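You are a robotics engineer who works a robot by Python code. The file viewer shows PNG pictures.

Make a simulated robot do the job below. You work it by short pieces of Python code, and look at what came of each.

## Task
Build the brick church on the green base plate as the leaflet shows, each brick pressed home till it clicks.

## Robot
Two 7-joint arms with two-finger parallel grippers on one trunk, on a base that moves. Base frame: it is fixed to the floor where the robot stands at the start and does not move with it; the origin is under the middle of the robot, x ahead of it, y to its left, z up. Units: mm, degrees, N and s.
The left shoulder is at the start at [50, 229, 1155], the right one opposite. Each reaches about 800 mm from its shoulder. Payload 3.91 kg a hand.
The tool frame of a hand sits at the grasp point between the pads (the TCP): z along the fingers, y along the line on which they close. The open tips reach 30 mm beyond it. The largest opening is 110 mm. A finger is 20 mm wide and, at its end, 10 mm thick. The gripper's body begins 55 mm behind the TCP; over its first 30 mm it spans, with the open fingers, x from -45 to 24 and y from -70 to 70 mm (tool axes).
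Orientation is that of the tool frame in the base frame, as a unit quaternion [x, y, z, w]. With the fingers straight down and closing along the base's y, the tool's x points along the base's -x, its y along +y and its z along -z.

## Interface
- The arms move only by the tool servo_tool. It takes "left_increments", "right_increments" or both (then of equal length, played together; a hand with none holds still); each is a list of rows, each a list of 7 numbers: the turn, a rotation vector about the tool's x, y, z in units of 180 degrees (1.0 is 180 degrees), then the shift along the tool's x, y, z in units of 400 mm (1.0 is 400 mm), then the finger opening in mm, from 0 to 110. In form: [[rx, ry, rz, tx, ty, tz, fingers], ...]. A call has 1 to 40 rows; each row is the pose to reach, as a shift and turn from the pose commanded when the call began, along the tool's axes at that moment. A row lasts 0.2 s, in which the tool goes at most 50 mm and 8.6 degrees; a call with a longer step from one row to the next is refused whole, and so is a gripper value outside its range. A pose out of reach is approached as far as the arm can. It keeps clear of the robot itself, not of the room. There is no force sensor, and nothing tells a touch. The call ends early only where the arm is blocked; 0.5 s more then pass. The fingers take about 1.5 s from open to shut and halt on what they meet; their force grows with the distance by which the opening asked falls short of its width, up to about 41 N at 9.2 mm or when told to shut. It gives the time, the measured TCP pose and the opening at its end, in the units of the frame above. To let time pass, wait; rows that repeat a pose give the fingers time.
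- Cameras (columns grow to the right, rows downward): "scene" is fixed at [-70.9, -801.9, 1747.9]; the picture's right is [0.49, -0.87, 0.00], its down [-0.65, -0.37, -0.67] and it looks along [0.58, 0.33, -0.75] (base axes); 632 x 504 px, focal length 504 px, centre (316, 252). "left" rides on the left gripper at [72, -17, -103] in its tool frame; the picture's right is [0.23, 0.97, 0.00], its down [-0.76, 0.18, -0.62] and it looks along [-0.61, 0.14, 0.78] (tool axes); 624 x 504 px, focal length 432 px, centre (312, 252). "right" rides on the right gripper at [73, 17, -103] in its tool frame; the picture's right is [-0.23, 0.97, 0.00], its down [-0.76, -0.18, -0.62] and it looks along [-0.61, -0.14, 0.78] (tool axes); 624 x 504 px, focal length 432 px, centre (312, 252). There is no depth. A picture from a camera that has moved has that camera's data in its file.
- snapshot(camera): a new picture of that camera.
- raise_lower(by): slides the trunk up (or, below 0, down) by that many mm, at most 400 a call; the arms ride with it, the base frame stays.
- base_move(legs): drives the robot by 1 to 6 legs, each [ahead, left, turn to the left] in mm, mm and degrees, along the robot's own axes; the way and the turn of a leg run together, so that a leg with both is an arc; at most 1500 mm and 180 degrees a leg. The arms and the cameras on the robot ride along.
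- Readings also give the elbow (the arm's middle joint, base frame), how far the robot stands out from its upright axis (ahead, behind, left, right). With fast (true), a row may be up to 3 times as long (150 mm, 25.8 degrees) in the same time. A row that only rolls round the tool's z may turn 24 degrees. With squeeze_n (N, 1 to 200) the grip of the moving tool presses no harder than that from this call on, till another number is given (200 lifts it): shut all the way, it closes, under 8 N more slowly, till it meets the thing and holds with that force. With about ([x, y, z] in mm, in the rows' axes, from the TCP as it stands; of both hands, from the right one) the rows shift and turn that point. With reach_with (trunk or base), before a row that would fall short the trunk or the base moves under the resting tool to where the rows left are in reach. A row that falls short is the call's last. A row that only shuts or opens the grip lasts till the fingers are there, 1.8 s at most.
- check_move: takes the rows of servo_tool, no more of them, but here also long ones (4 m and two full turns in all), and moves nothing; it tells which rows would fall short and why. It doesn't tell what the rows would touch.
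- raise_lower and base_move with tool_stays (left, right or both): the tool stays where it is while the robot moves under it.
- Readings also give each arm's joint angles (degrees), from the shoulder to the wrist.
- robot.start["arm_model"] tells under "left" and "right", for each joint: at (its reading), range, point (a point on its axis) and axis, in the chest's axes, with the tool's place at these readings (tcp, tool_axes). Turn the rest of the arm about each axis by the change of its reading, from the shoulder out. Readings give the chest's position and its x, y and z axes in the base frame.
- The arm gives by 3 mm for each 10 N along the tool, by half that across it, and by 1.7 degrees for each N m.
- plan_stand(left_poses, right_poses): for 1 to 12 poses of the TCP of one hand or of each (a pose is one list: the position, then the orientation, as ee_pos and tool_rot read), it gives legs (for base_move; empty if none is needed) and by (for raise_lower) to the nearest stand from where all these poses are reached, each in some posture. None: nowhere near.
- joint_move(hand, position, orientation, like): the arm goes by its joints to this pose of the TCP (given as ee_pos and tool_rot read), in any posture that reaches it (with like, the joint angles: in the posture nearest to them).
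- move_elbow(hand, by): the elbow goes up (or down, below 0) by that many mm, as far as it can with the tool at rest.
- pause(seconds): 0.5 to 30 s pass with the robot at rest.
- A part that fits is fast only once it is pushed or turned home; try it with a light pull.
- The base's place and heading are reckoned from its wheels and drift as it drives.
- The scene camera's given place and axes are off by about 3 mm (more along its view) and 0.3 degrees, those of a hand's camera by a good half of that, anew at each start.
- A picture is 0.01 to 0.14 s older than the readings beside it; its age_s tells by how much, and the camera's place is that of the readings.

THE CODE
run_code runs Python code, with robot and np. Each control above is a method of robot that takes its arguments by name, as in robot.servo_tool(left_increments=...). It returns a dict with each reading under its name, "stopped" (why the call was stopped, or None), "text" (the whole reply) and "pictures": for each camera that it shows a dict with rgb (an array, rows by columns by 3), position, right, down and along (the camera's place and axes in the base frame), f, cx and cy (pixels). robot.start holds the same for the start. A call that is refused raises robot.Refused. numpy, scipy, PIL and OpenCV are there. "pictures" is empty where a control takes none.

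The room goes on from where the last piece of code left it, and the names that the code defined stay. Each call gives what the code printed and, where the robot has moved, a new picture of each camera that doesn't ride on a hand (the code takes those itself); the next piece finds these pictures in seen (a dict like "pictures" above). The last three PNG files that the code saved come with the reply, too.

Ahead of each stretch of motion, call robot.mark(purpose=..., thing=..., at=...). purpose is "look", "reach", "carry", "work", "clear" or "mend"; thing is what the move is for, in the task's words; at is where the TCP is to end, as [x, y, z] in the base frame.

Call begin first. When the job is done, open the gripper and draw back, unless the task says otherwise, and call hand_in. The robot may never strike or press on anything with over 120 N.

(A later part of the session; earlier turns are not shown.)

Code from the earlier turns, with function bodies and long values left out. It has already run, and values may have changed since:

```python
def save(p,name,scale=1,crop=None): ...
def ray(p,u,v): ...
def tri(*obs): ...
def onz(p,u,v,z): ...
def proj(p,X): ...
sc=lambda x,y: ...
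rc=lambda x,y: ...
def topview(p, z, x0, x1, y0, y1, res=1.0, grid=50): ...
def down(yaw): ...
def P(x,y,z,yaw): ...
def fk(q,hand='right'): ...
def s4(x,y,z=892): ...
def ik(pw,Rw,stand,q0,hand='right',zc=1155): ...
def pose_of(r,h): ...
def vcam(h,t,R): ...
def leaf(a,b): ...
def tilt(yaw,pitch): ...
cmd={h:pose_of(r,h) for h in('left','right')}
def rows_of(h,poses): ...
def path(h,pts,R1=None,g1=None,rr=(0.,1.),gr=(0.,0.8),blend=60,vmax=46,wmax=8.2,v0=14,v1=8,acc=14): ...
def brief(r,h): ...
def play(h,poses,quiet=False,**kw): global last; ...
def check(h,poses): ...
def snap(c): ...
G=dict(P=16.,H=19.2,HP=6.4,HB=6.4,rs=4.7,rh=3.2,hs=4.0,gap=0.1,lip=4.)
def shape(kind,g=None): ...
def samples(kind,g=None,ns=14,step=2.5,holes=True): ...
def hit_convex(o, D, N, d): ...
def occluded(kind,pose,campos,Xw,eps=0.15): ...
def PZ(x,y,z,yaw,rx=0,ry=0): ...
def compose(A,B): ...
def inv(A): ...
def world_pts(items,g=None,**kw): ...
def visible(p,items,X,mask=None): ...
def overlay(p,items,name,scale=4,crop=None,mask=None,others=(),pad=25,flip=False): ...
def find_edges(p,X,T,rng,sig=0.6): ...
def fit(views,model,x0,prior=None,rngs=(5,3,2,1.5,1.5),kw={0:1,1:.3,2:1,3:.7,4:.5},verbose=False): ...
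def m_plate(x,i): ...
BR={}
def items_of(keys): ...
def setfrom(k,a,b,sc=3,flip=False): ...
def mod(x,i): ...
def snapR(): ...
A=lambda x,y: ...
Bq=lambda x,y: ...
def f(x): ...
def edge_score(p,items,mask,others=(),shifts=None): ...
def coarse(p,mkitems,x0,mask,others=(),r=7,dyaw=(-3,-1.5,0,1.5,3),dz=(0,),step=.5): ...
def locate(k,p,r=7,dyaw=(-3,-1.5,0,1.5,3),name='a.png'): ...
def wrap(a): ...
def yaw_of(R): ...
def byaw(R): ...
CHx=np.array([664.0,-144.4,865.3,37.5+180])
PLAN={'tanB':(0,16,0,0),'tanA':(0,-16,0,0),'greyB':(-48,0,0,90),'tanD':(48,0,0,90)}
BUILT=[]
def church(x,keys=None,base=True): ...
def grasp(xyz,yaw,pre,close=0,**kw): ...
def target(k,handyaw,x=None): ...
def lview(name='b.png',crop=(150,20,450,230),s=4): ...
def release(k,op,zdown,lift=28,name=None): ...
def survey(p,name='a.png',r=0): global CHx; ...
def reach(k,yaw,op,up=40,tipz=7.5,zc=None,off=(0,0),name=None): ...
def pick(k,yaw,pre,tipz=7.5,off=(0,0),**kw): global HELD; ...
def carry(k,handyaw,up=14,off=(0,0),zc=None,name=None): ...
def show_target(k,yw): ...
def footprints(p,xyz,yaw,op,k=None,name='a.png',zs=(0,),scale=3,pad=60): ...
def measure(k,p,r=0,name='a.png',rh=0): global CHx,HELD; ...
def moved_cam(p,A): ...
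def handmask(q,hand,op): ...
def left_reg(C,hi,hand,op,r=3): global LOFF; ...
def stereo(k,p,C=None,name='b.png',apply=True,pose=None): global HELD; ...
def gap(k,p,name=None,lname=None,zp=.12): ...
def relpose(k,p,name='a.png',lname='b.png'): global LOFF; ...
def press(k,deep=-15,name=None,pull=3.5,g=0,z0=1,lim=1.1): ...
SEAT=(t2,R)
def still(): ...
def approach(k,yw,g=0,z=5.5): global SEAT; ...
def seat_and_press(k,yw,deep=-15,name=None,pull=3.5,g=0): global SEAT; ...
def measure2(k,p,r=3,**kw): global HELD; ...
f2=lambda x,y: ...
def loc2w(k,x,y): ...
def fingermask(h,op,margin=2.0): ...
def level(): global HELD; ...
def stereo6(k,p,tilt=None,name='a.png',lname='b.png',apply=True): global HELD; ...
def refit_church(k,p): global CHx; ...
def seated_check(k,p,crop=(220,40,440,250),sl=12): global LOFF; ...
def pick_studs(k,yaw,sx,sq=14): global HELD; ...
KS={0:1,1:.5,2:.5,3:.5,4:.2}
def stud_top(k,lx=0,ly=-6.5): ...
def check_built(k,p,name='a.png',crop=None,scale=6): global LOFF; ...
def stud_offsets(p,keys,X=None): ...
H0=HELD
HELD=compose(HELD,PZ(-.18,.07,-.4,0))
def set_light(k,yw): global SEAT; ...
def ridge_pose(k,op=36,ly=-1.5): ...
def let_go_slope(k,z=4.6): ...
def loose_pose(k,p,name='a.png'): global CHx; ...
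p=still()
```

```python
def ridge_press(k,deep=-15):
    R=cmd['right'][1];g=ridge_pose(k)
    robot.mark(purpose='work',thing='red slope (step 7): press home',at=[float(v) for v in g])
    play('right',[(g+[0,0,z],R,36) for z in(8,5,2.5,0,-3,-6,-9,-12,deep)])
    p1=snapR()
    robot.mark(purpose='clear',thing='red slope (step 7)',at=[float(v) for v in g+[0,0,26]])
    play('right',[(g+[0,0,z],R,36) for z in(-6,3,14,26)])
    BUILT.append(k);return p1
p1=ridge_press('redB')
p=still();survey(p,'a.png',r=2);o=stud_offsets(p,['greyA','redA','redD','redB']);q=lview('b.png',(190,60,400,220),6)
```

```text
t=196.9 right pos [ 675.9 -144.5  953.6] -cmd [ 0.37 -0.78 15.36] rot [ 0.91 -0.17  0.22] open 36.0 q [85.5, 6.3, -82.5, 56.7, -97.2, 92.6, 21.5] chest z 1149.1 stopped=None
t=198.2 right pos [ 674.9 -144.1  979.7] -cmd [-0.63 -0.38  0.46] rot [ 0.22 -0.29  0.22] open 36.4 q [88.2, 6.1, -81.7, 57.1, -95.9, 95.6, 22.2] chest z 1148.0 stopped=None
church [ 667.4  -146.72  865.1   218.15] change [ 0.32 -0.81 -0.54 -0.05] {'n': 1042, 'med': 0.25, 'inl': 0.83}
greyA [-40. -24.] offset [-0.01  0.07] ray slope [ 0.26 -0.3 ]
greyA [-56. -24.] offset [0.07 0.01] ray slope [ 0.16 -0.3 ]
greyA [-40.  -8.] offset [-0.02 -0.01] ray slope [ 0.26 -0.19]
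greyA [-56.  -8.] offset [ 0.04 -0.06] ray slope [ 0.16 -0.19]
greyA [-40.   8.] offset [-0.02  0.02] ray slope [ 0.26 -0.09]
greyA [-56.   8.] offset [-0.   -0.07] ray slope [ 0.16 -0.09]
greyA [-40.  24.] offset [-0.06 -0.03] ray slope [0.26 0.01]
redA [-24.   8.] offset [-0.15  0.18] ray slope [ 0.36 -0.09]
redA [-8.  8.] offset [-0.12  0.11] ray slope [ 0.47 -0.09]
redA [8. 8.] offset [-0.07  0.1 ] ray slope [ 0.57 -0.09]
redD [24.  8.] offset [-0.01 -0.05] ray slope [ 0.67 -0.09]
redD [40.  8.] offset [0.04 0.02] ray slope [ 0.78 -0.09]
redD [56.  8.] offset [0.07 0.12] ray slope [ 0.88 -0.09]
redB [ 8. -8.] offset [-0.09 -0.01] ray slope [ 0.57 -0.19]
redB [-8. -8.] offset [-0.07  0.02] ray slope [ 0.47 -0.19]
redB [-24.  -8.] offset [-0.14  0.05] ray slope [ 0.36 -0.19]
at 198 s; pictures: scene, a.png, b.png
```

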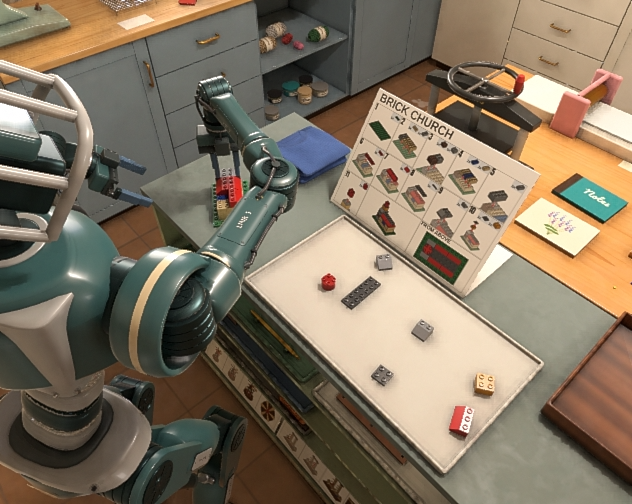

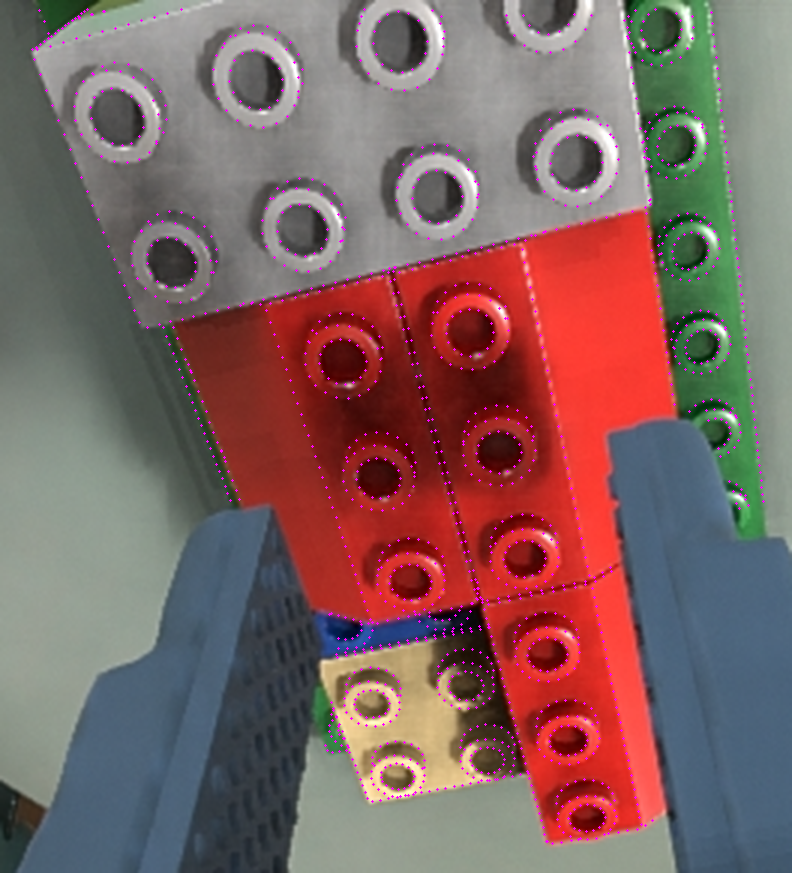

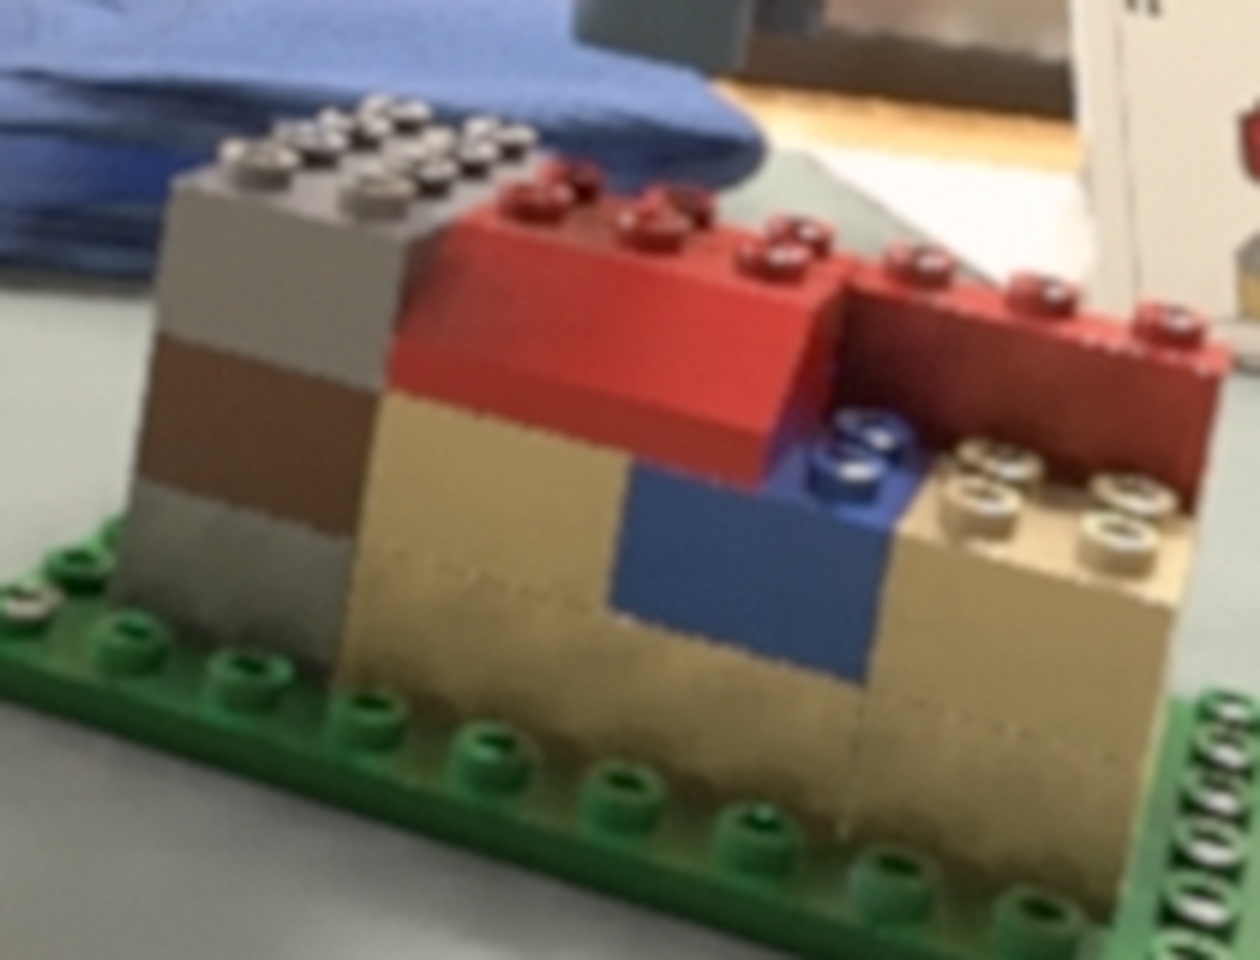

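```python
print(BR['redC']);BR['redC'][1][:2]+=[1,3]
reach('redC',BR['redC'][1][3]-180,28,up=28,tipz=19.7,off=loc2w('redC',-8,-8),zc=cmd['right'][0][2]+20,name='last red slope (step 7)')
p=still();b=locate('redC',p,dyaw=(-4,-2,0,2,4),name='a.png')
```

```text
['s3', array([ 388.5 , -846.88,  864.6 ,    4.21])]
t=202.7 right pos [ 381.2 -851.5  941.7] -cmd [-0.91  0.95 -0.6 ] rot [-0.23 -0.01  0.14] open 28.1 q [81.7, 120.7, -90.0, 90.7, -86.0, 82.8, -25.0] chest z 1147.9 stopped=None
redC [ 390.05 -843.45  864.25    4.05] moved [ 0.55  0.43 -0.35 -0.16] {'n': 158, 'med': 0.23, 'inl': 0.9}
at 203 s; pictures: scene, a.png
```

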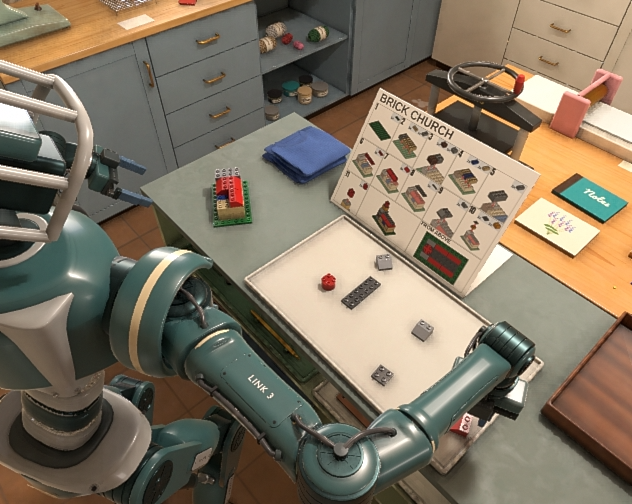

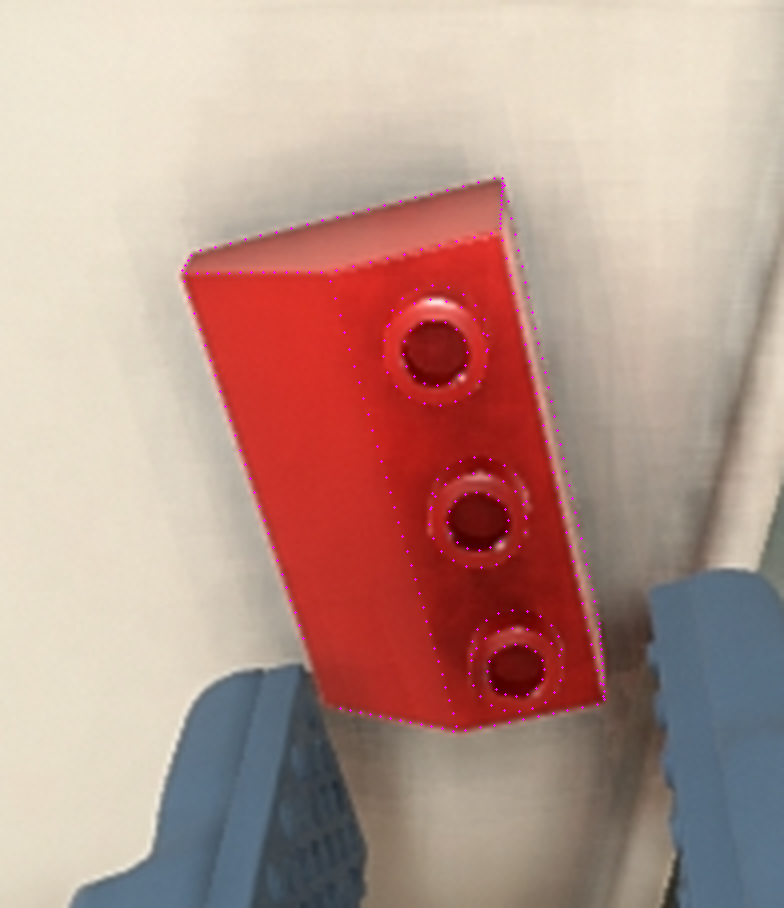

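```python
BR['redC'][1][2]+=.3
pick_studs('redC',b[3]-180,-7.6)
p=still();mk=fingermask('right',p['op']);hp=compose(cmd['right'],HELD);mh=lambda x:[('s3',compose(hp,PZ(*x)))]
x0=coarse(p,mh,np.zeros(4),mk,r=3,dyaw=(-1,0,1))
print('at grasp',fit([(p,mk,[])],lambda x,i:(mh(x),G),np.r_[x0,0,0],prior=[3,3,1,3,3,3],rngs=(3,2,1.5,1.2),kw=KS))
HELD=compose(HELD,PZ(x0[0],x0[1],0,0))
carry('redC',-142,off=(3,-3),name='last red slope (step 7)')
p=still();measure('redC',p,r=4,rh=2,name='c.png');stereo6('redC',p,apply=False);print(HELD[0]);show_target('redC',-142)
```

```text
t=204.8 right pos [ 381.  -852.   916.5] -cmd [-2.03 -0.03  2.25] rot [-0.23  0.11  0.08] open 8.7 q [81.4, 119.9, -94.8, 90.5, -86.1, 77.7, -24.3] chest z 1147.9 stopped=None
at grasp (array([ 0.19,  0.04, -0.57, -0.07,  0.4 ,  0.26]), {'n': 110, 'med': 0.14, 'inl': 0.84})
t=209.4 right pos [ 621.4 -168.3  966.9] -cmd [ 1.29  0.94 -0.3 ] rot [-0.15  0.07 -0.08] open 8.7 q [86.3, 16.1, -83.3, 79.2, -94.5, 95.2, 34.3] chest z 1151.7 stopped=None
held change [0.17 0.28 0.02 0.05] free tilt [ 0.49 -0.1 ] {'n': 97, 'med': 0.26, 'inl': 0.89}
church [ 667.02 -145.58  865.05  218.45] change [-0.38  1.14 -0.06  0.31] tilt [-0.22  0.25] {'n': 443, 'med': 0.3, 'inl': 0.77}
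6dof [-0.42  0.39 -1.31 -0.01  0.69 -0.32] {'n': 199, 'med': 0.33, 'inl': 0.79} 
4dof [-0.44  0.25 -1.18 -0.06] {'n': 200, 'med': 0.37, 'inl': 0.74} 
mono [ 0.01 -0.03  0.13  0.09] {'n': 105, 'med': 0.28, 'inl': 0.88}
[ 8.27 -7.78 49.68]
to go [  3.98   0.08 -14.08] [-0.    0.    0.25]
at 209 s; pictures: scene, c.png, a.png, b.png
```

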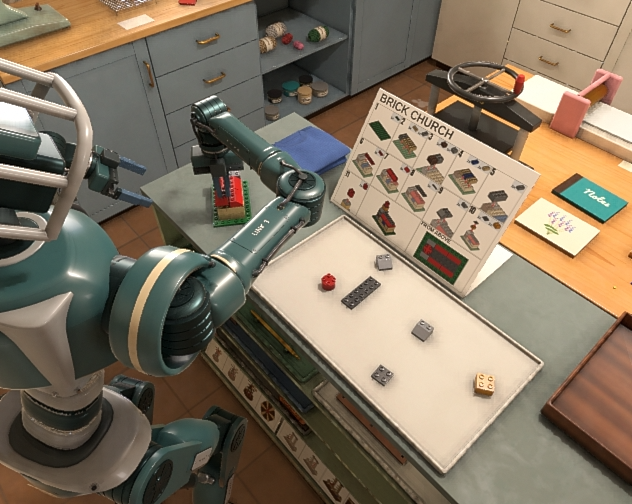

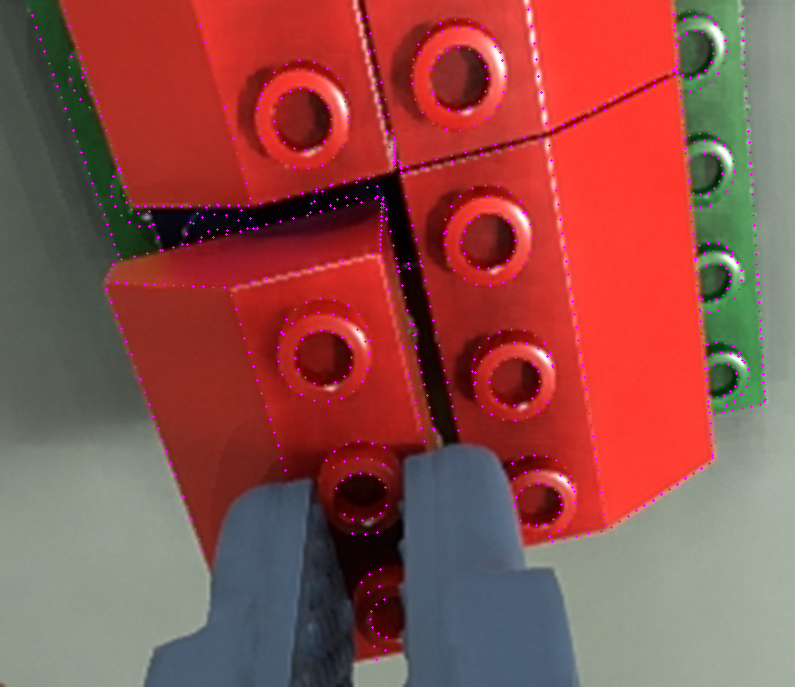

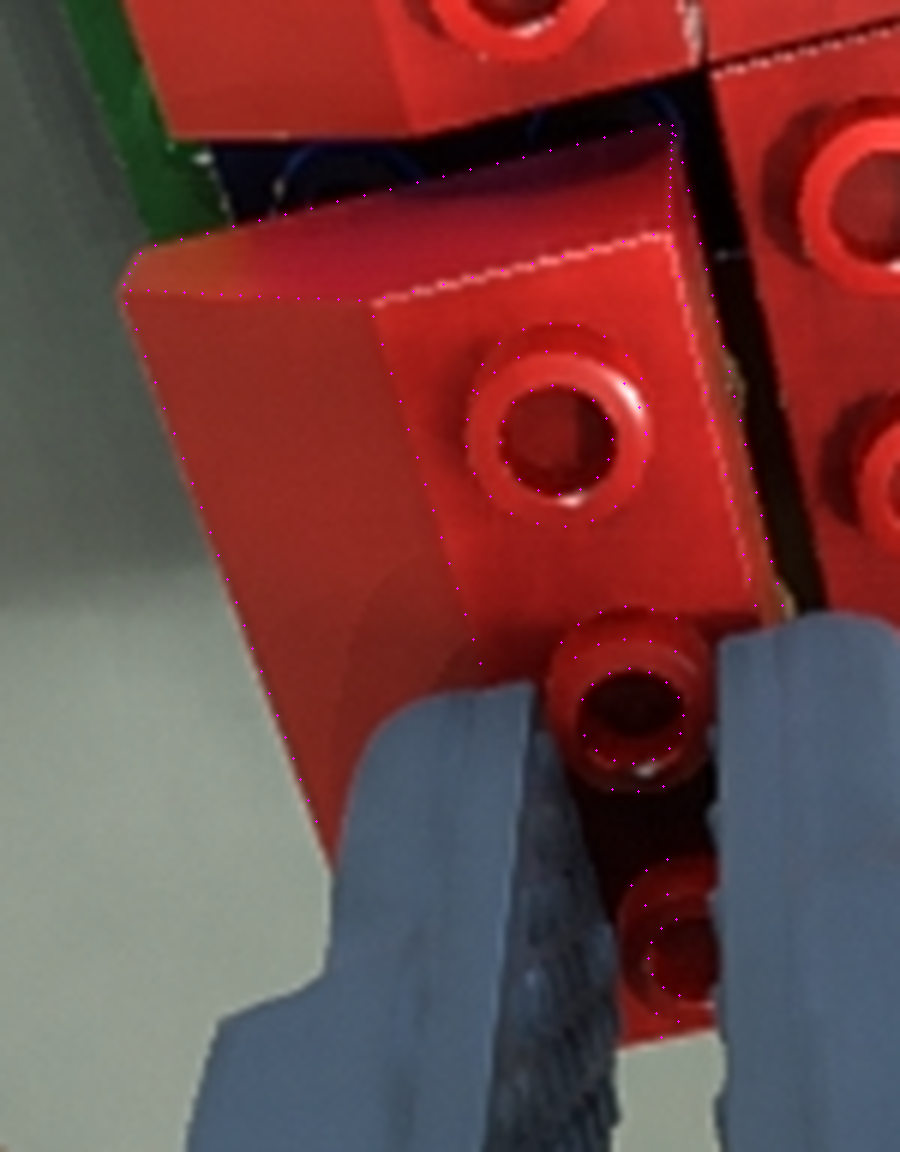

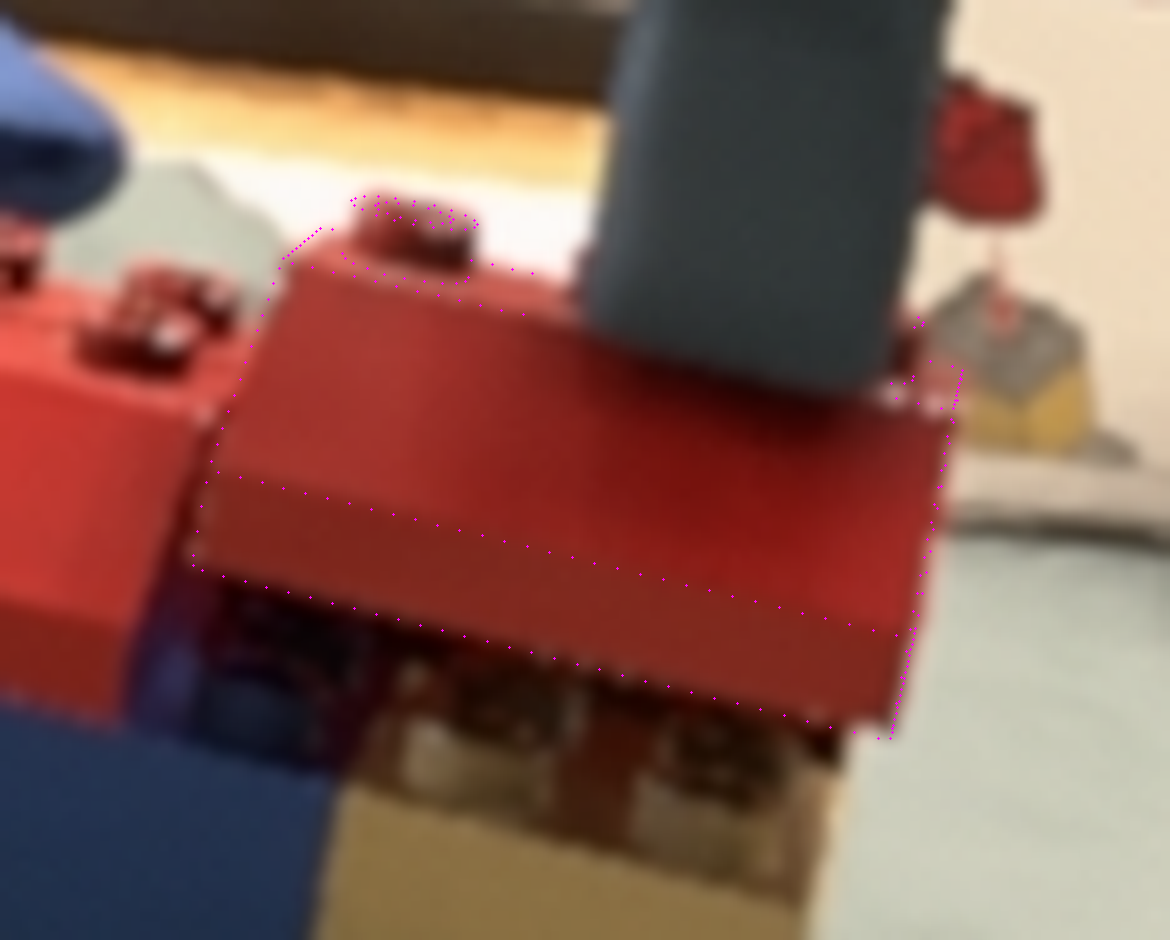

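```python
HELD=compose(HELD,PZ(-.3,.18,-.8,0))
d=set_light('redC',-142)
if np.hypot(*d[:2])<.65 and d[2]<5.2:
    let_go_slope('redC',z=min(4.6,max(3.4,d[2])))
    p=still();x=loose_pose('redC',p)
q=lview('b.png',(160,60,370,220),6)
```

```text
church again [ 0.41 -0.27  0.12  0.23] {'n': 425, 'med': 0.26, 'inl': 0.81}
t=211.0 right pos [ 624.3 -168.6  957.9] -cmd [-0.64  0.95  1.05] rot [-0.25  0.03  0.02] open 8.7 q [85.5, 15.9, -83.8, 78.1, -95.2, 94.2, 32.8] chest z 1151.8 stopped=None
gap XYZ [0.37 0.45 3.82] yaw 0.31 tilt [-0.33 -0.07] | slip [-0.04  0.02  0.01] | church shift [ 0.1   0.57 -0.88 -0.38 -0.24  0.27] 0.81 0.76
t=212.7 right pos [ 638.4 -171.8  965.3] -cmd [0.01 1.78 0.53] rot [-0.11 -0.04  0.02] open 36.5 q [86.4, 15.4, -83.4, 74.9, -94.9, 94.6, 30.1] chest z 1151.7 stopped=None
church change [ 0.46 -1.53  0.16  0.03] {'n': 534, 'med': 0.28, 'inl': 0.81}
loose piece [ 0.12 -0.23  3.54  0.2  -0.64 -0.29] {'n': 227, 'med': 0.23, 'inl': 0.84}
at 213 s; pictures: scene, a.png, b.png
```

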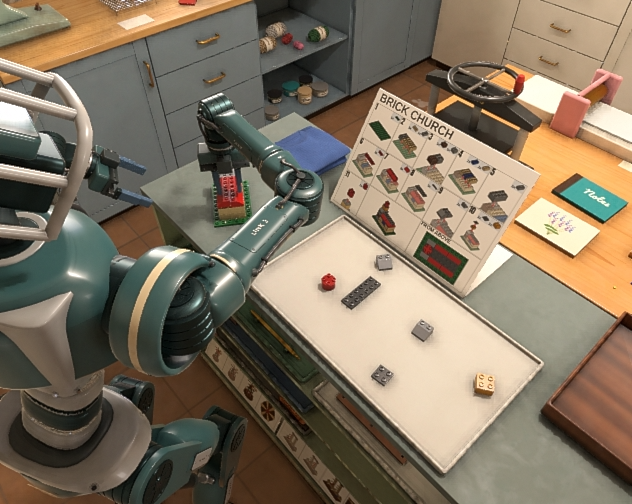

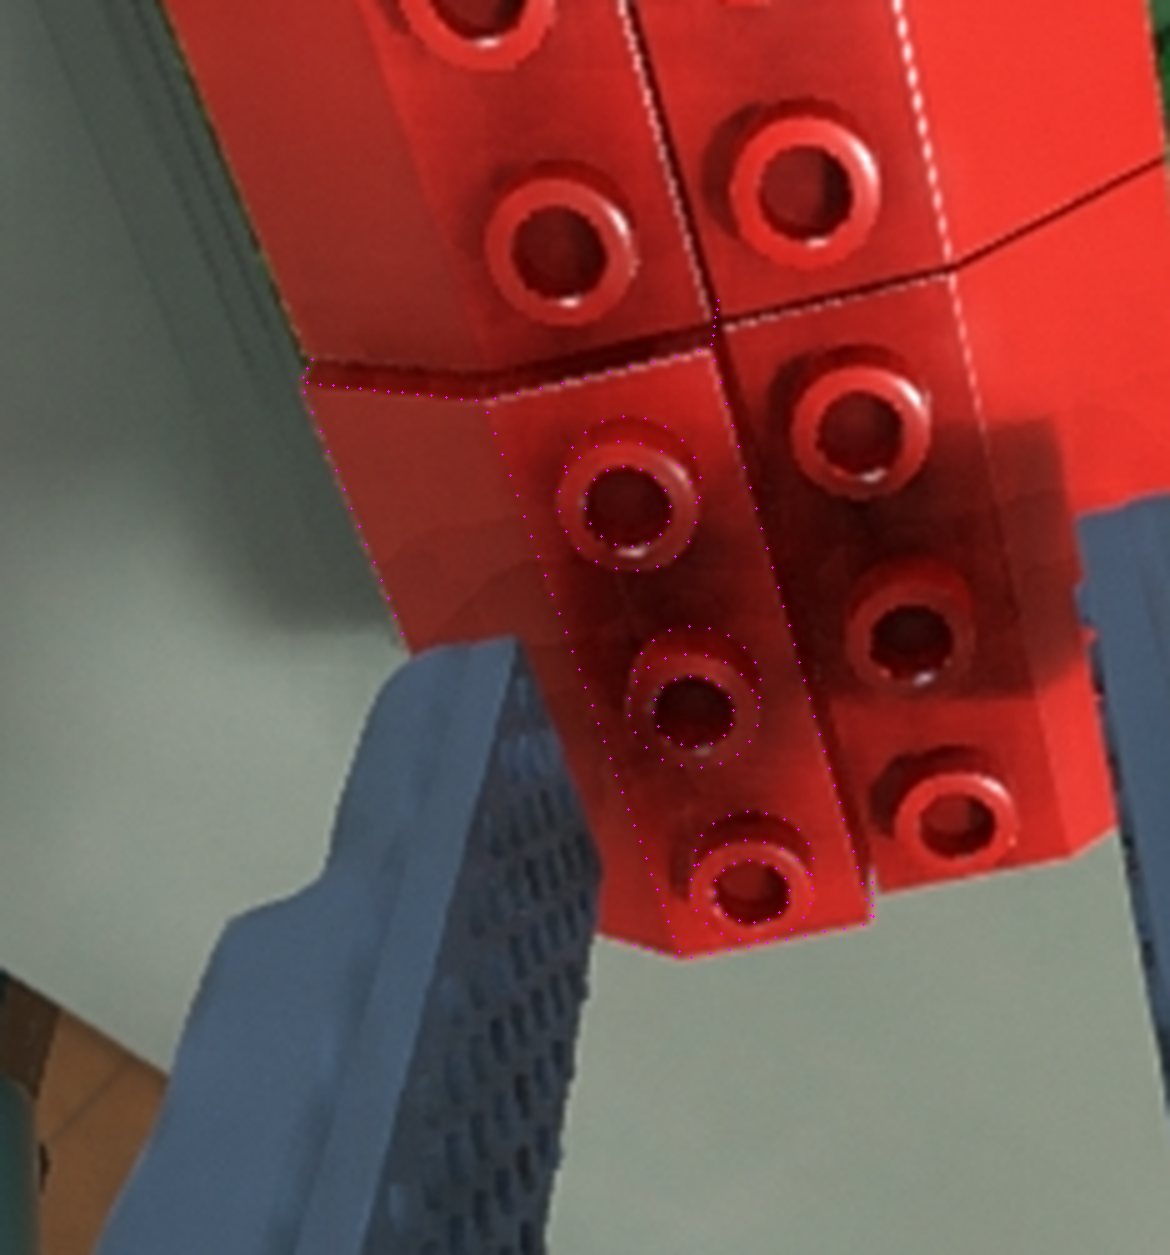

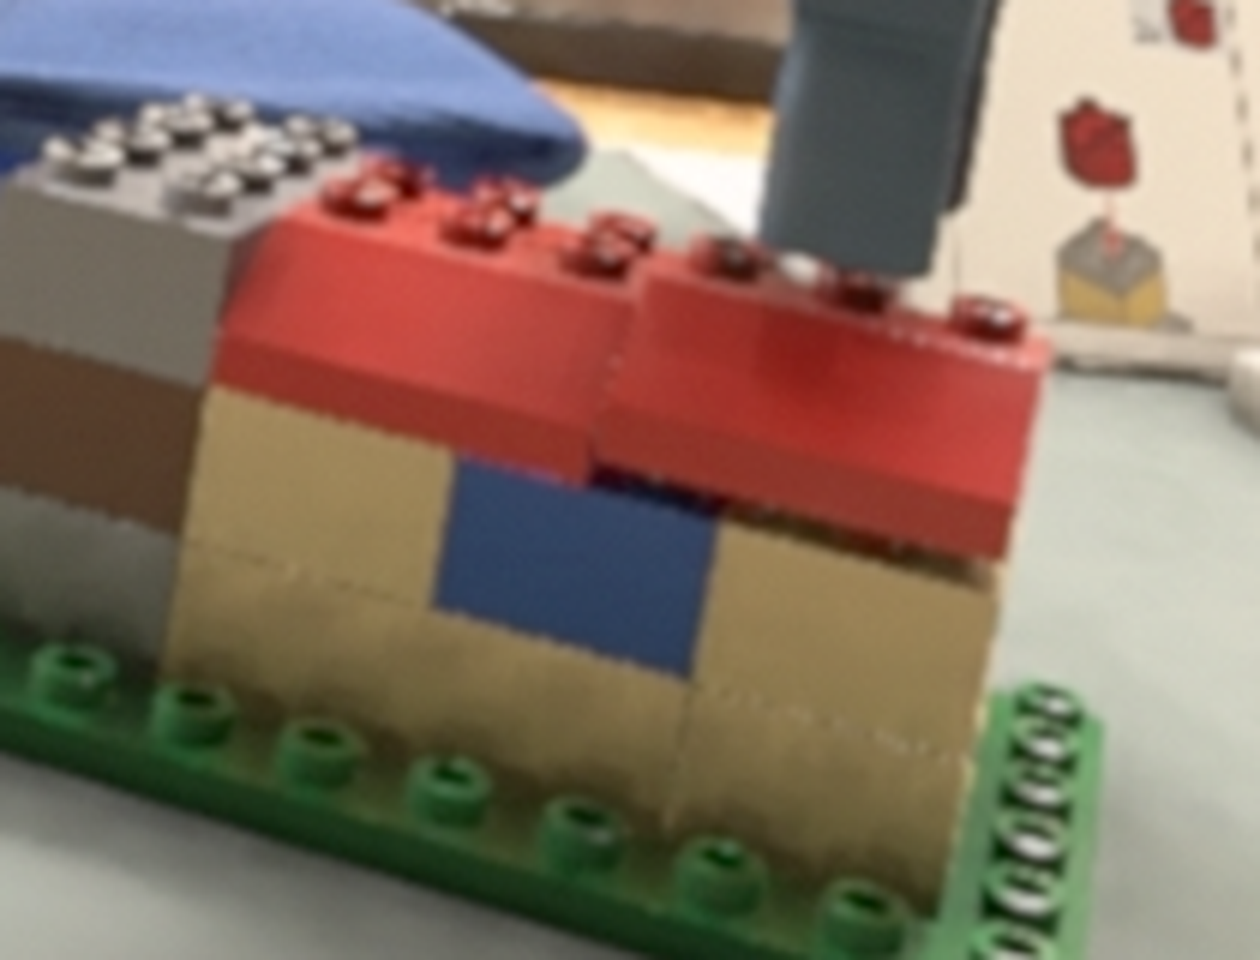

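```python
p1=ridge_press('redC')
p=still();survey(p,None,r=2);o=stud_offsets(p,['redA','redD','redB','redC']);q=lview('b.png',(160,60,370,220),6)
if max(np.abs(d).max() for k,_,d,_ in o)<.35:
    reach('p26',BR['p26'][1][3]-180,44,up=36,tipz=2,zc=cmd['right'][0][2]+20,name='dark 2x6 plate (step 8)')
    p=still();b=locate('p26',p,name=None)
    footprints(p,b[:3]+[0,0,32],b[3]-180,39,'p26',zs=(0,),pad=110)
```

```text
t=214.7 right pos [ 638.9 -174.3  953.2] -cmd [ 0.03  0.83 15.27] rot [0.58 0.08 0.02] open 35.8 q [85.0, 16.0, -83.8, 74.9, -95.7, 92.9, 29.6] chest z 1151.0 stopped=None
t=216.1 right pos [ 638.1 -173.8  979.3] -cmd [-0.77  1.33  0.37] rot [-0.32 -0.11 -0.09] open 36.4 q [87.7, 15.7, -82.7, 75.1, -94.0, 96.0, 30.1] chest z 1149.8 stopped=None
church [ 667.81 -146.49  864.54  218.89] change [-0.08  0.89 -0.79  0.17] {'n': 646, 'med': 0.35, 'inl': 0.74}
redA [8. 8.] offset [-0.01  0.18] ray slope [ 0.25 -0.1 ]
redD [24.  8.] offset [0.08 0.09] ray slope [ 0.36 -0.1 ]
redD [40.  8.] offset [0.12 0.13] ray slope [ 0.46 -0.1 ]
redD [56.  8.] offset [0.05 0.17] ray slope [ 0.56 -0.1 ]
redB [ 8. -8.] offset [0.04 0.01] ray slope [ 0.25 -0.2 ]
redB [-8. -8.] offset [0.   0.02] ray slope [ 0.15 -0.2 ]
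redC [56. -8.] offset [-0.01  0.13] ray slope [ 0.56 -0.2 ]
redC [40. -8.] offset [0.11 0.06] ray slope [ 0.46 -0.2 ]
redC [24. -8.] offset [0.   0.03] ray slope [ 0.36 -0.2 ]
t=218.8 right pos [ 563.2 -561.   933.1] -cmd [-0.83  1.69  0.5 ] rot [-0.24 -0.08 -0.13] open 43.4 q [74.9, 82.4, -78.7, 109.3, -93.2, 87.3, 52.9] chest z 1149.8 stopped=None
p26 [ 564.06 -564.16  864.54  -16.17] moved [ 0.03 -1.46 -0.06  0.25] {'n': 449, 'med': 0.18, 'inl': 0.93}
at 219 s; pictures: scene, b.png, a.png
```

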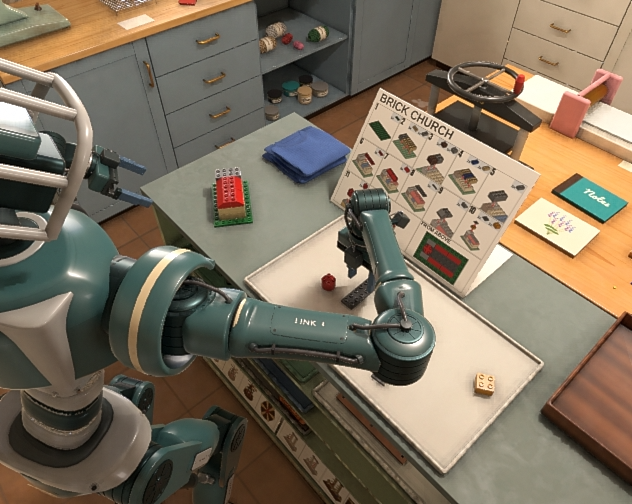

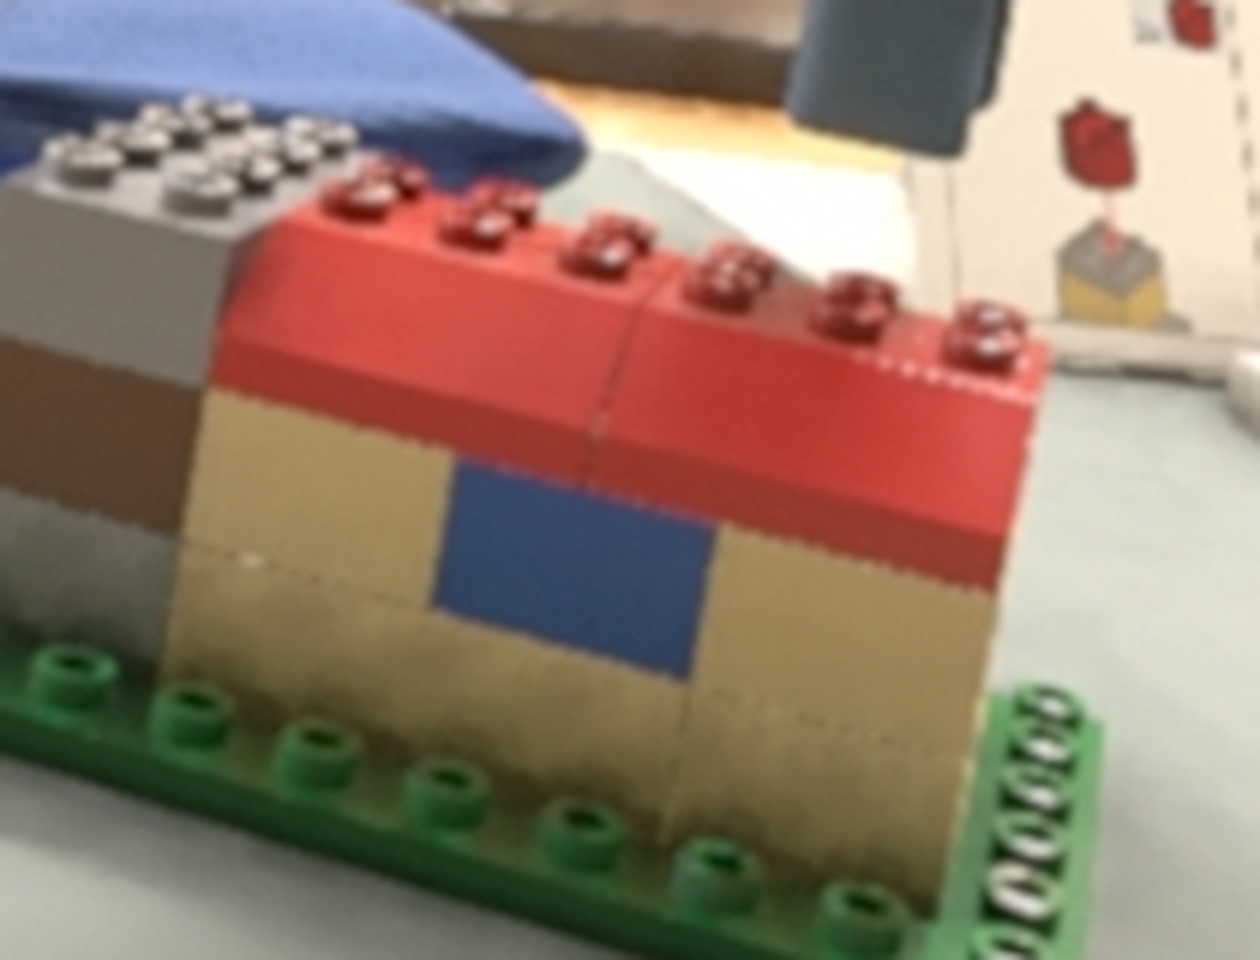

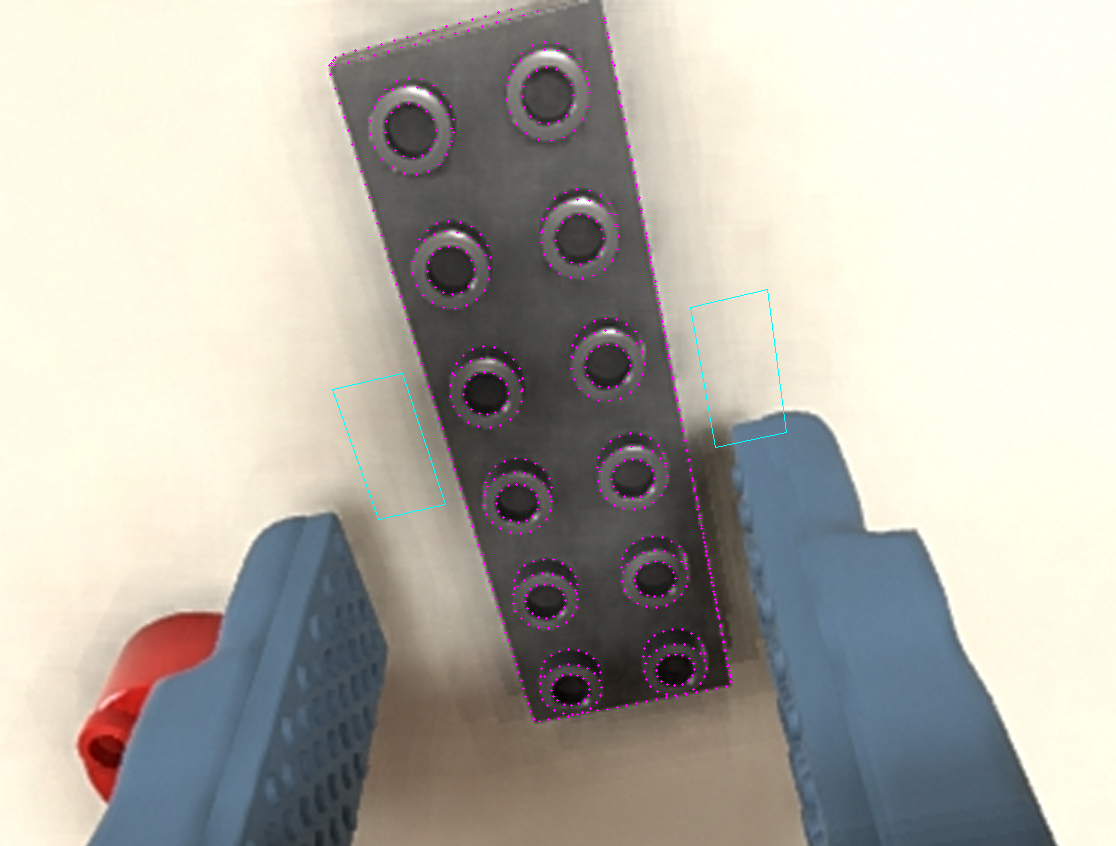

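```python
b=BR['p26'][1]
pick('p26', b[3]-180, 39, tipz=2)
r=carry('p26',-142,name='dark grey 2x6 plate')
p=still(); print(p['op']); measure2('p26',p,r=4)
lview('l.png',(160,60,370,260),4)
```

```text
t=220.3 right pos [ 563.  -562.4  895.4] -cmd [-1.06  1.76 -1.14] rot [-0.24 -0.08  0.18] open 30.7 q [70.8, 81.8, -80.8, 108.1, -95.8, 81.6, 52.2] chest z 1149.8 stopped=None
t=223.8 right pos [ 654.7 -155.8  967.1] -cmd [-0.65  0.74 -1.04] rot [-0.18 -0.18  0.01] open 30.6 q [86.8, 10.8, -82.7, 66.8, -95.8, 94.9, 26.3] chest z 1149.0 stopped=None
30.6
held change [ 0.41 -0.22  1.16  0.03] free tilt [ 0.13 -0.08] {'n': 379, 'med': 0.19, 'inl': 0.93}
church [ 667.51 -147.45  865.01  218.82] change [-0.29 -0.96  0.47 -0.06] tilt [-0.35  0.03] {'n': 367, 'med': 0.31, 'inl': 0.74}
stereo change [-0.01 -0.   -0.02 -0.01] {'n': 519, 'med': 0.25, 'inl': 0.78} left alone dz [-0.15] left reg {'n': 516, 'med': 0.48, 'inl': 0.6}
at 224 s; pictures: scene, a.png, b.png, l.png
```

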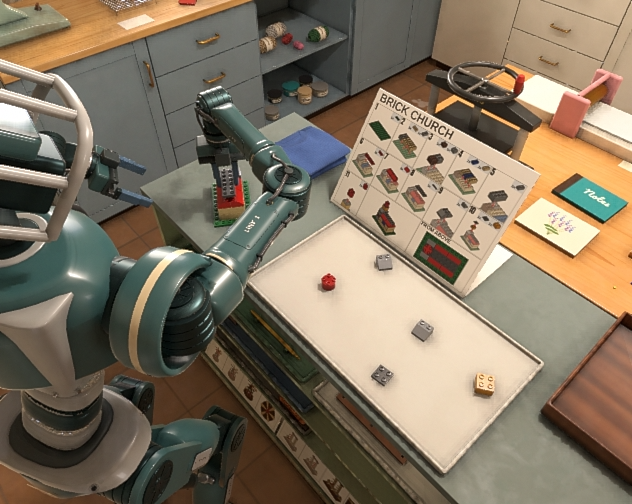

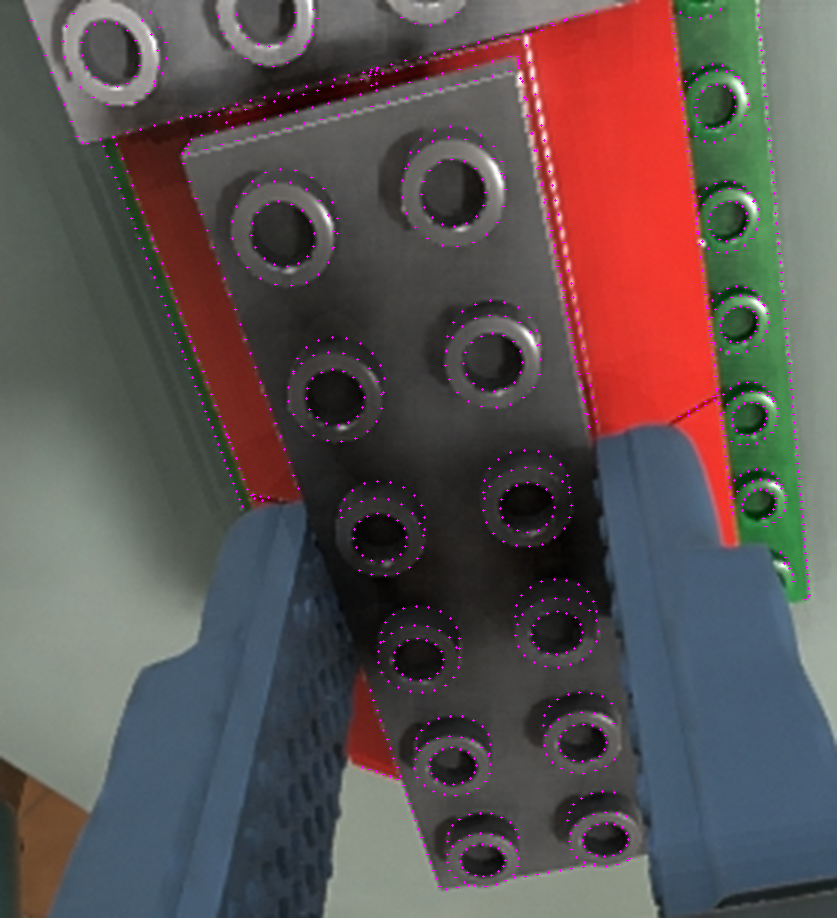

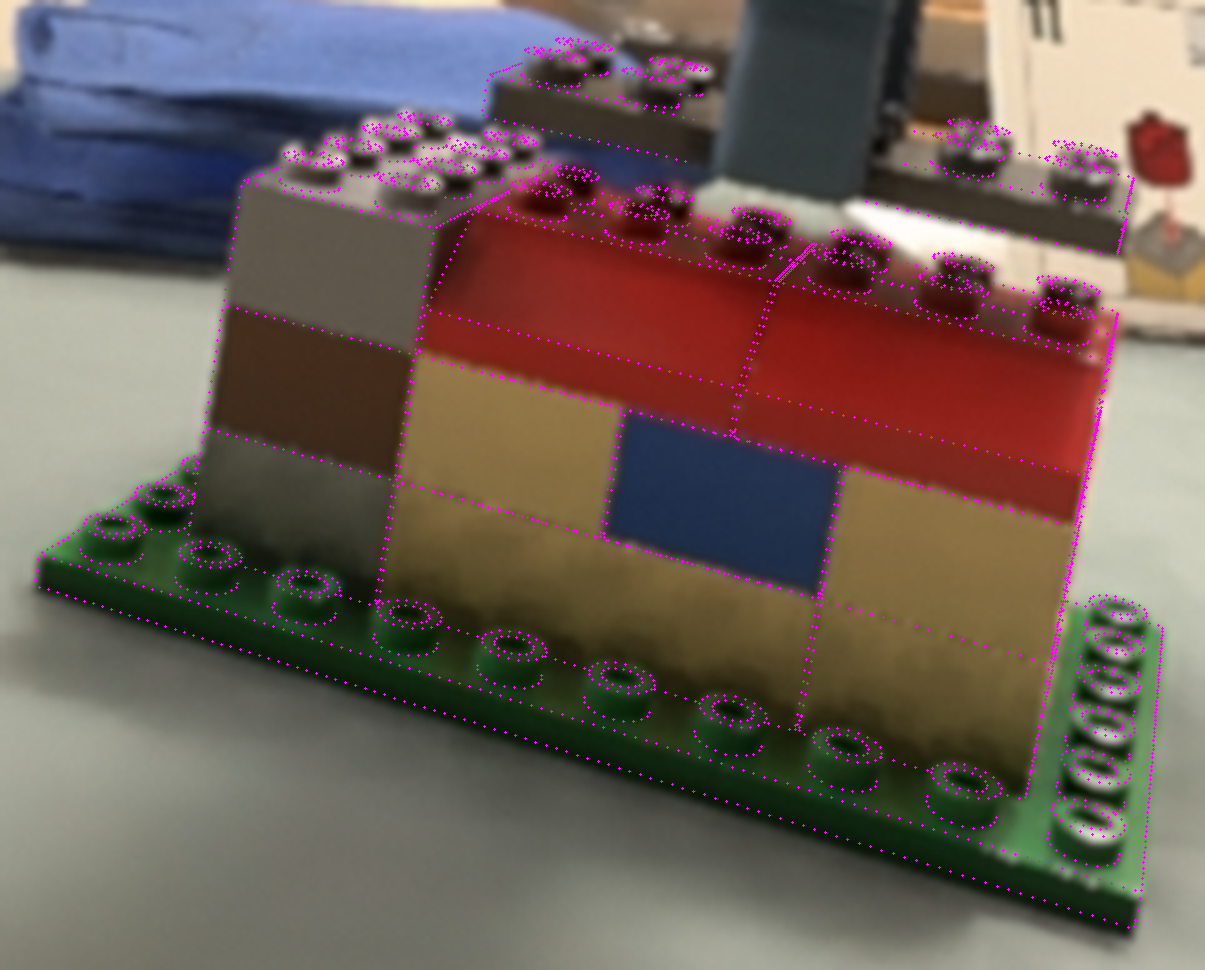

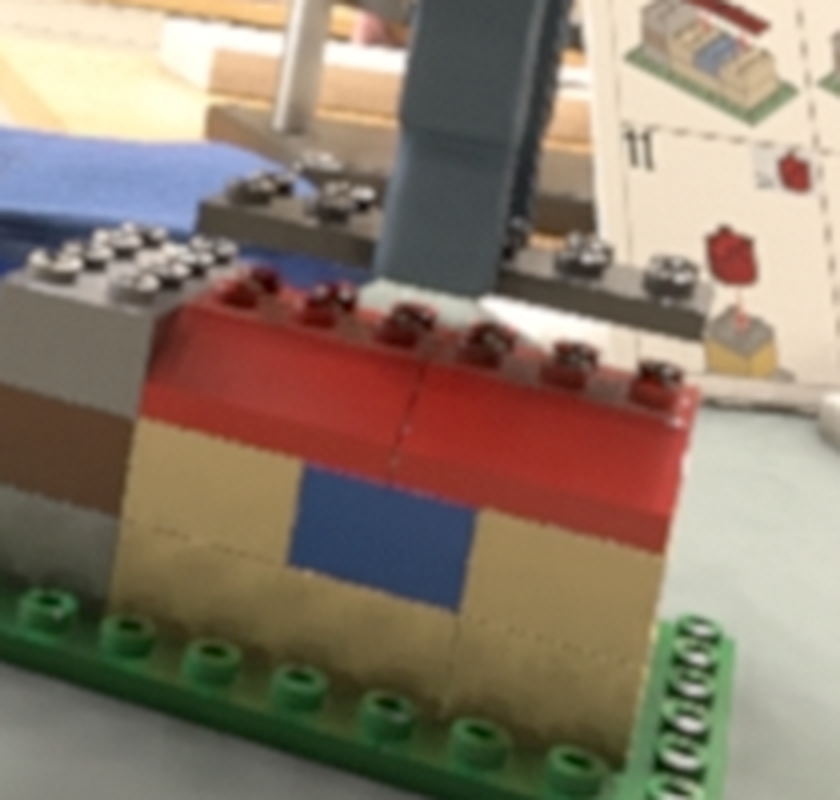

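```python
overlay(p,church(CHx),'a.png',3,mask=fingermask('right',p['op']),pad=20) if False else None
from PIL import Image
Image.fromarray(p['rgb']).resize((1248,1008),Image.LANCZOS).save('c.png')
```

```text
at 224 s; pictures: c.png
```

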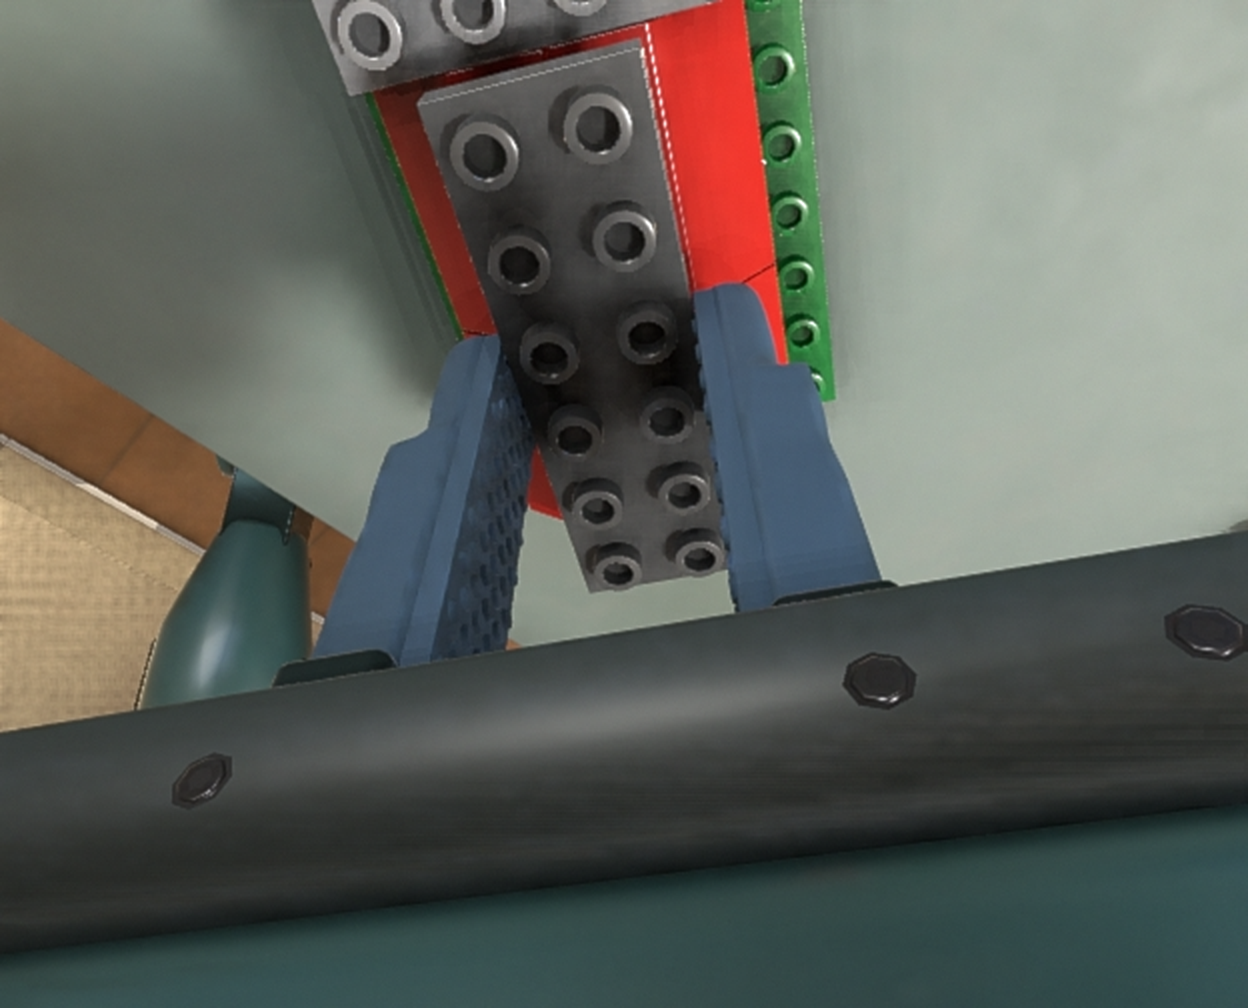

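```python
ok=seat_and_press('p26',-142,deep=-21,name='dark grey 2x6 plate',pull=0)
print(ok)
lview('l.png',(160,60,370,220),5)
```

```text
church again [ 0.56  0.29  0.2  -0.11] {'n': 337, 'med': 0.3, 'inl': 0.8}
t=227.0 right pos [ 653.9 -156.   954.4] -cmd [-1.24  1.25 21.74] rot [ 0.12 -0.69  0.1 ] open 30.6 q [85.3, 11.0, -83.3, 66.9, -97.0, 93.1, 26.2] chest z 1150.2 stopped=None
gap XYZ [-0.3  -0.04  0.24] yaw 0.04 tilt [ 0.13 -0.35] | slip [-0.07  0.07  0.03] | church shift [ -1.09  -0.02 -21.34   0.01  -0.63  -0.49] 0.93 0.79
True
at 227 s; pictures: scene, a.png, l.png
```

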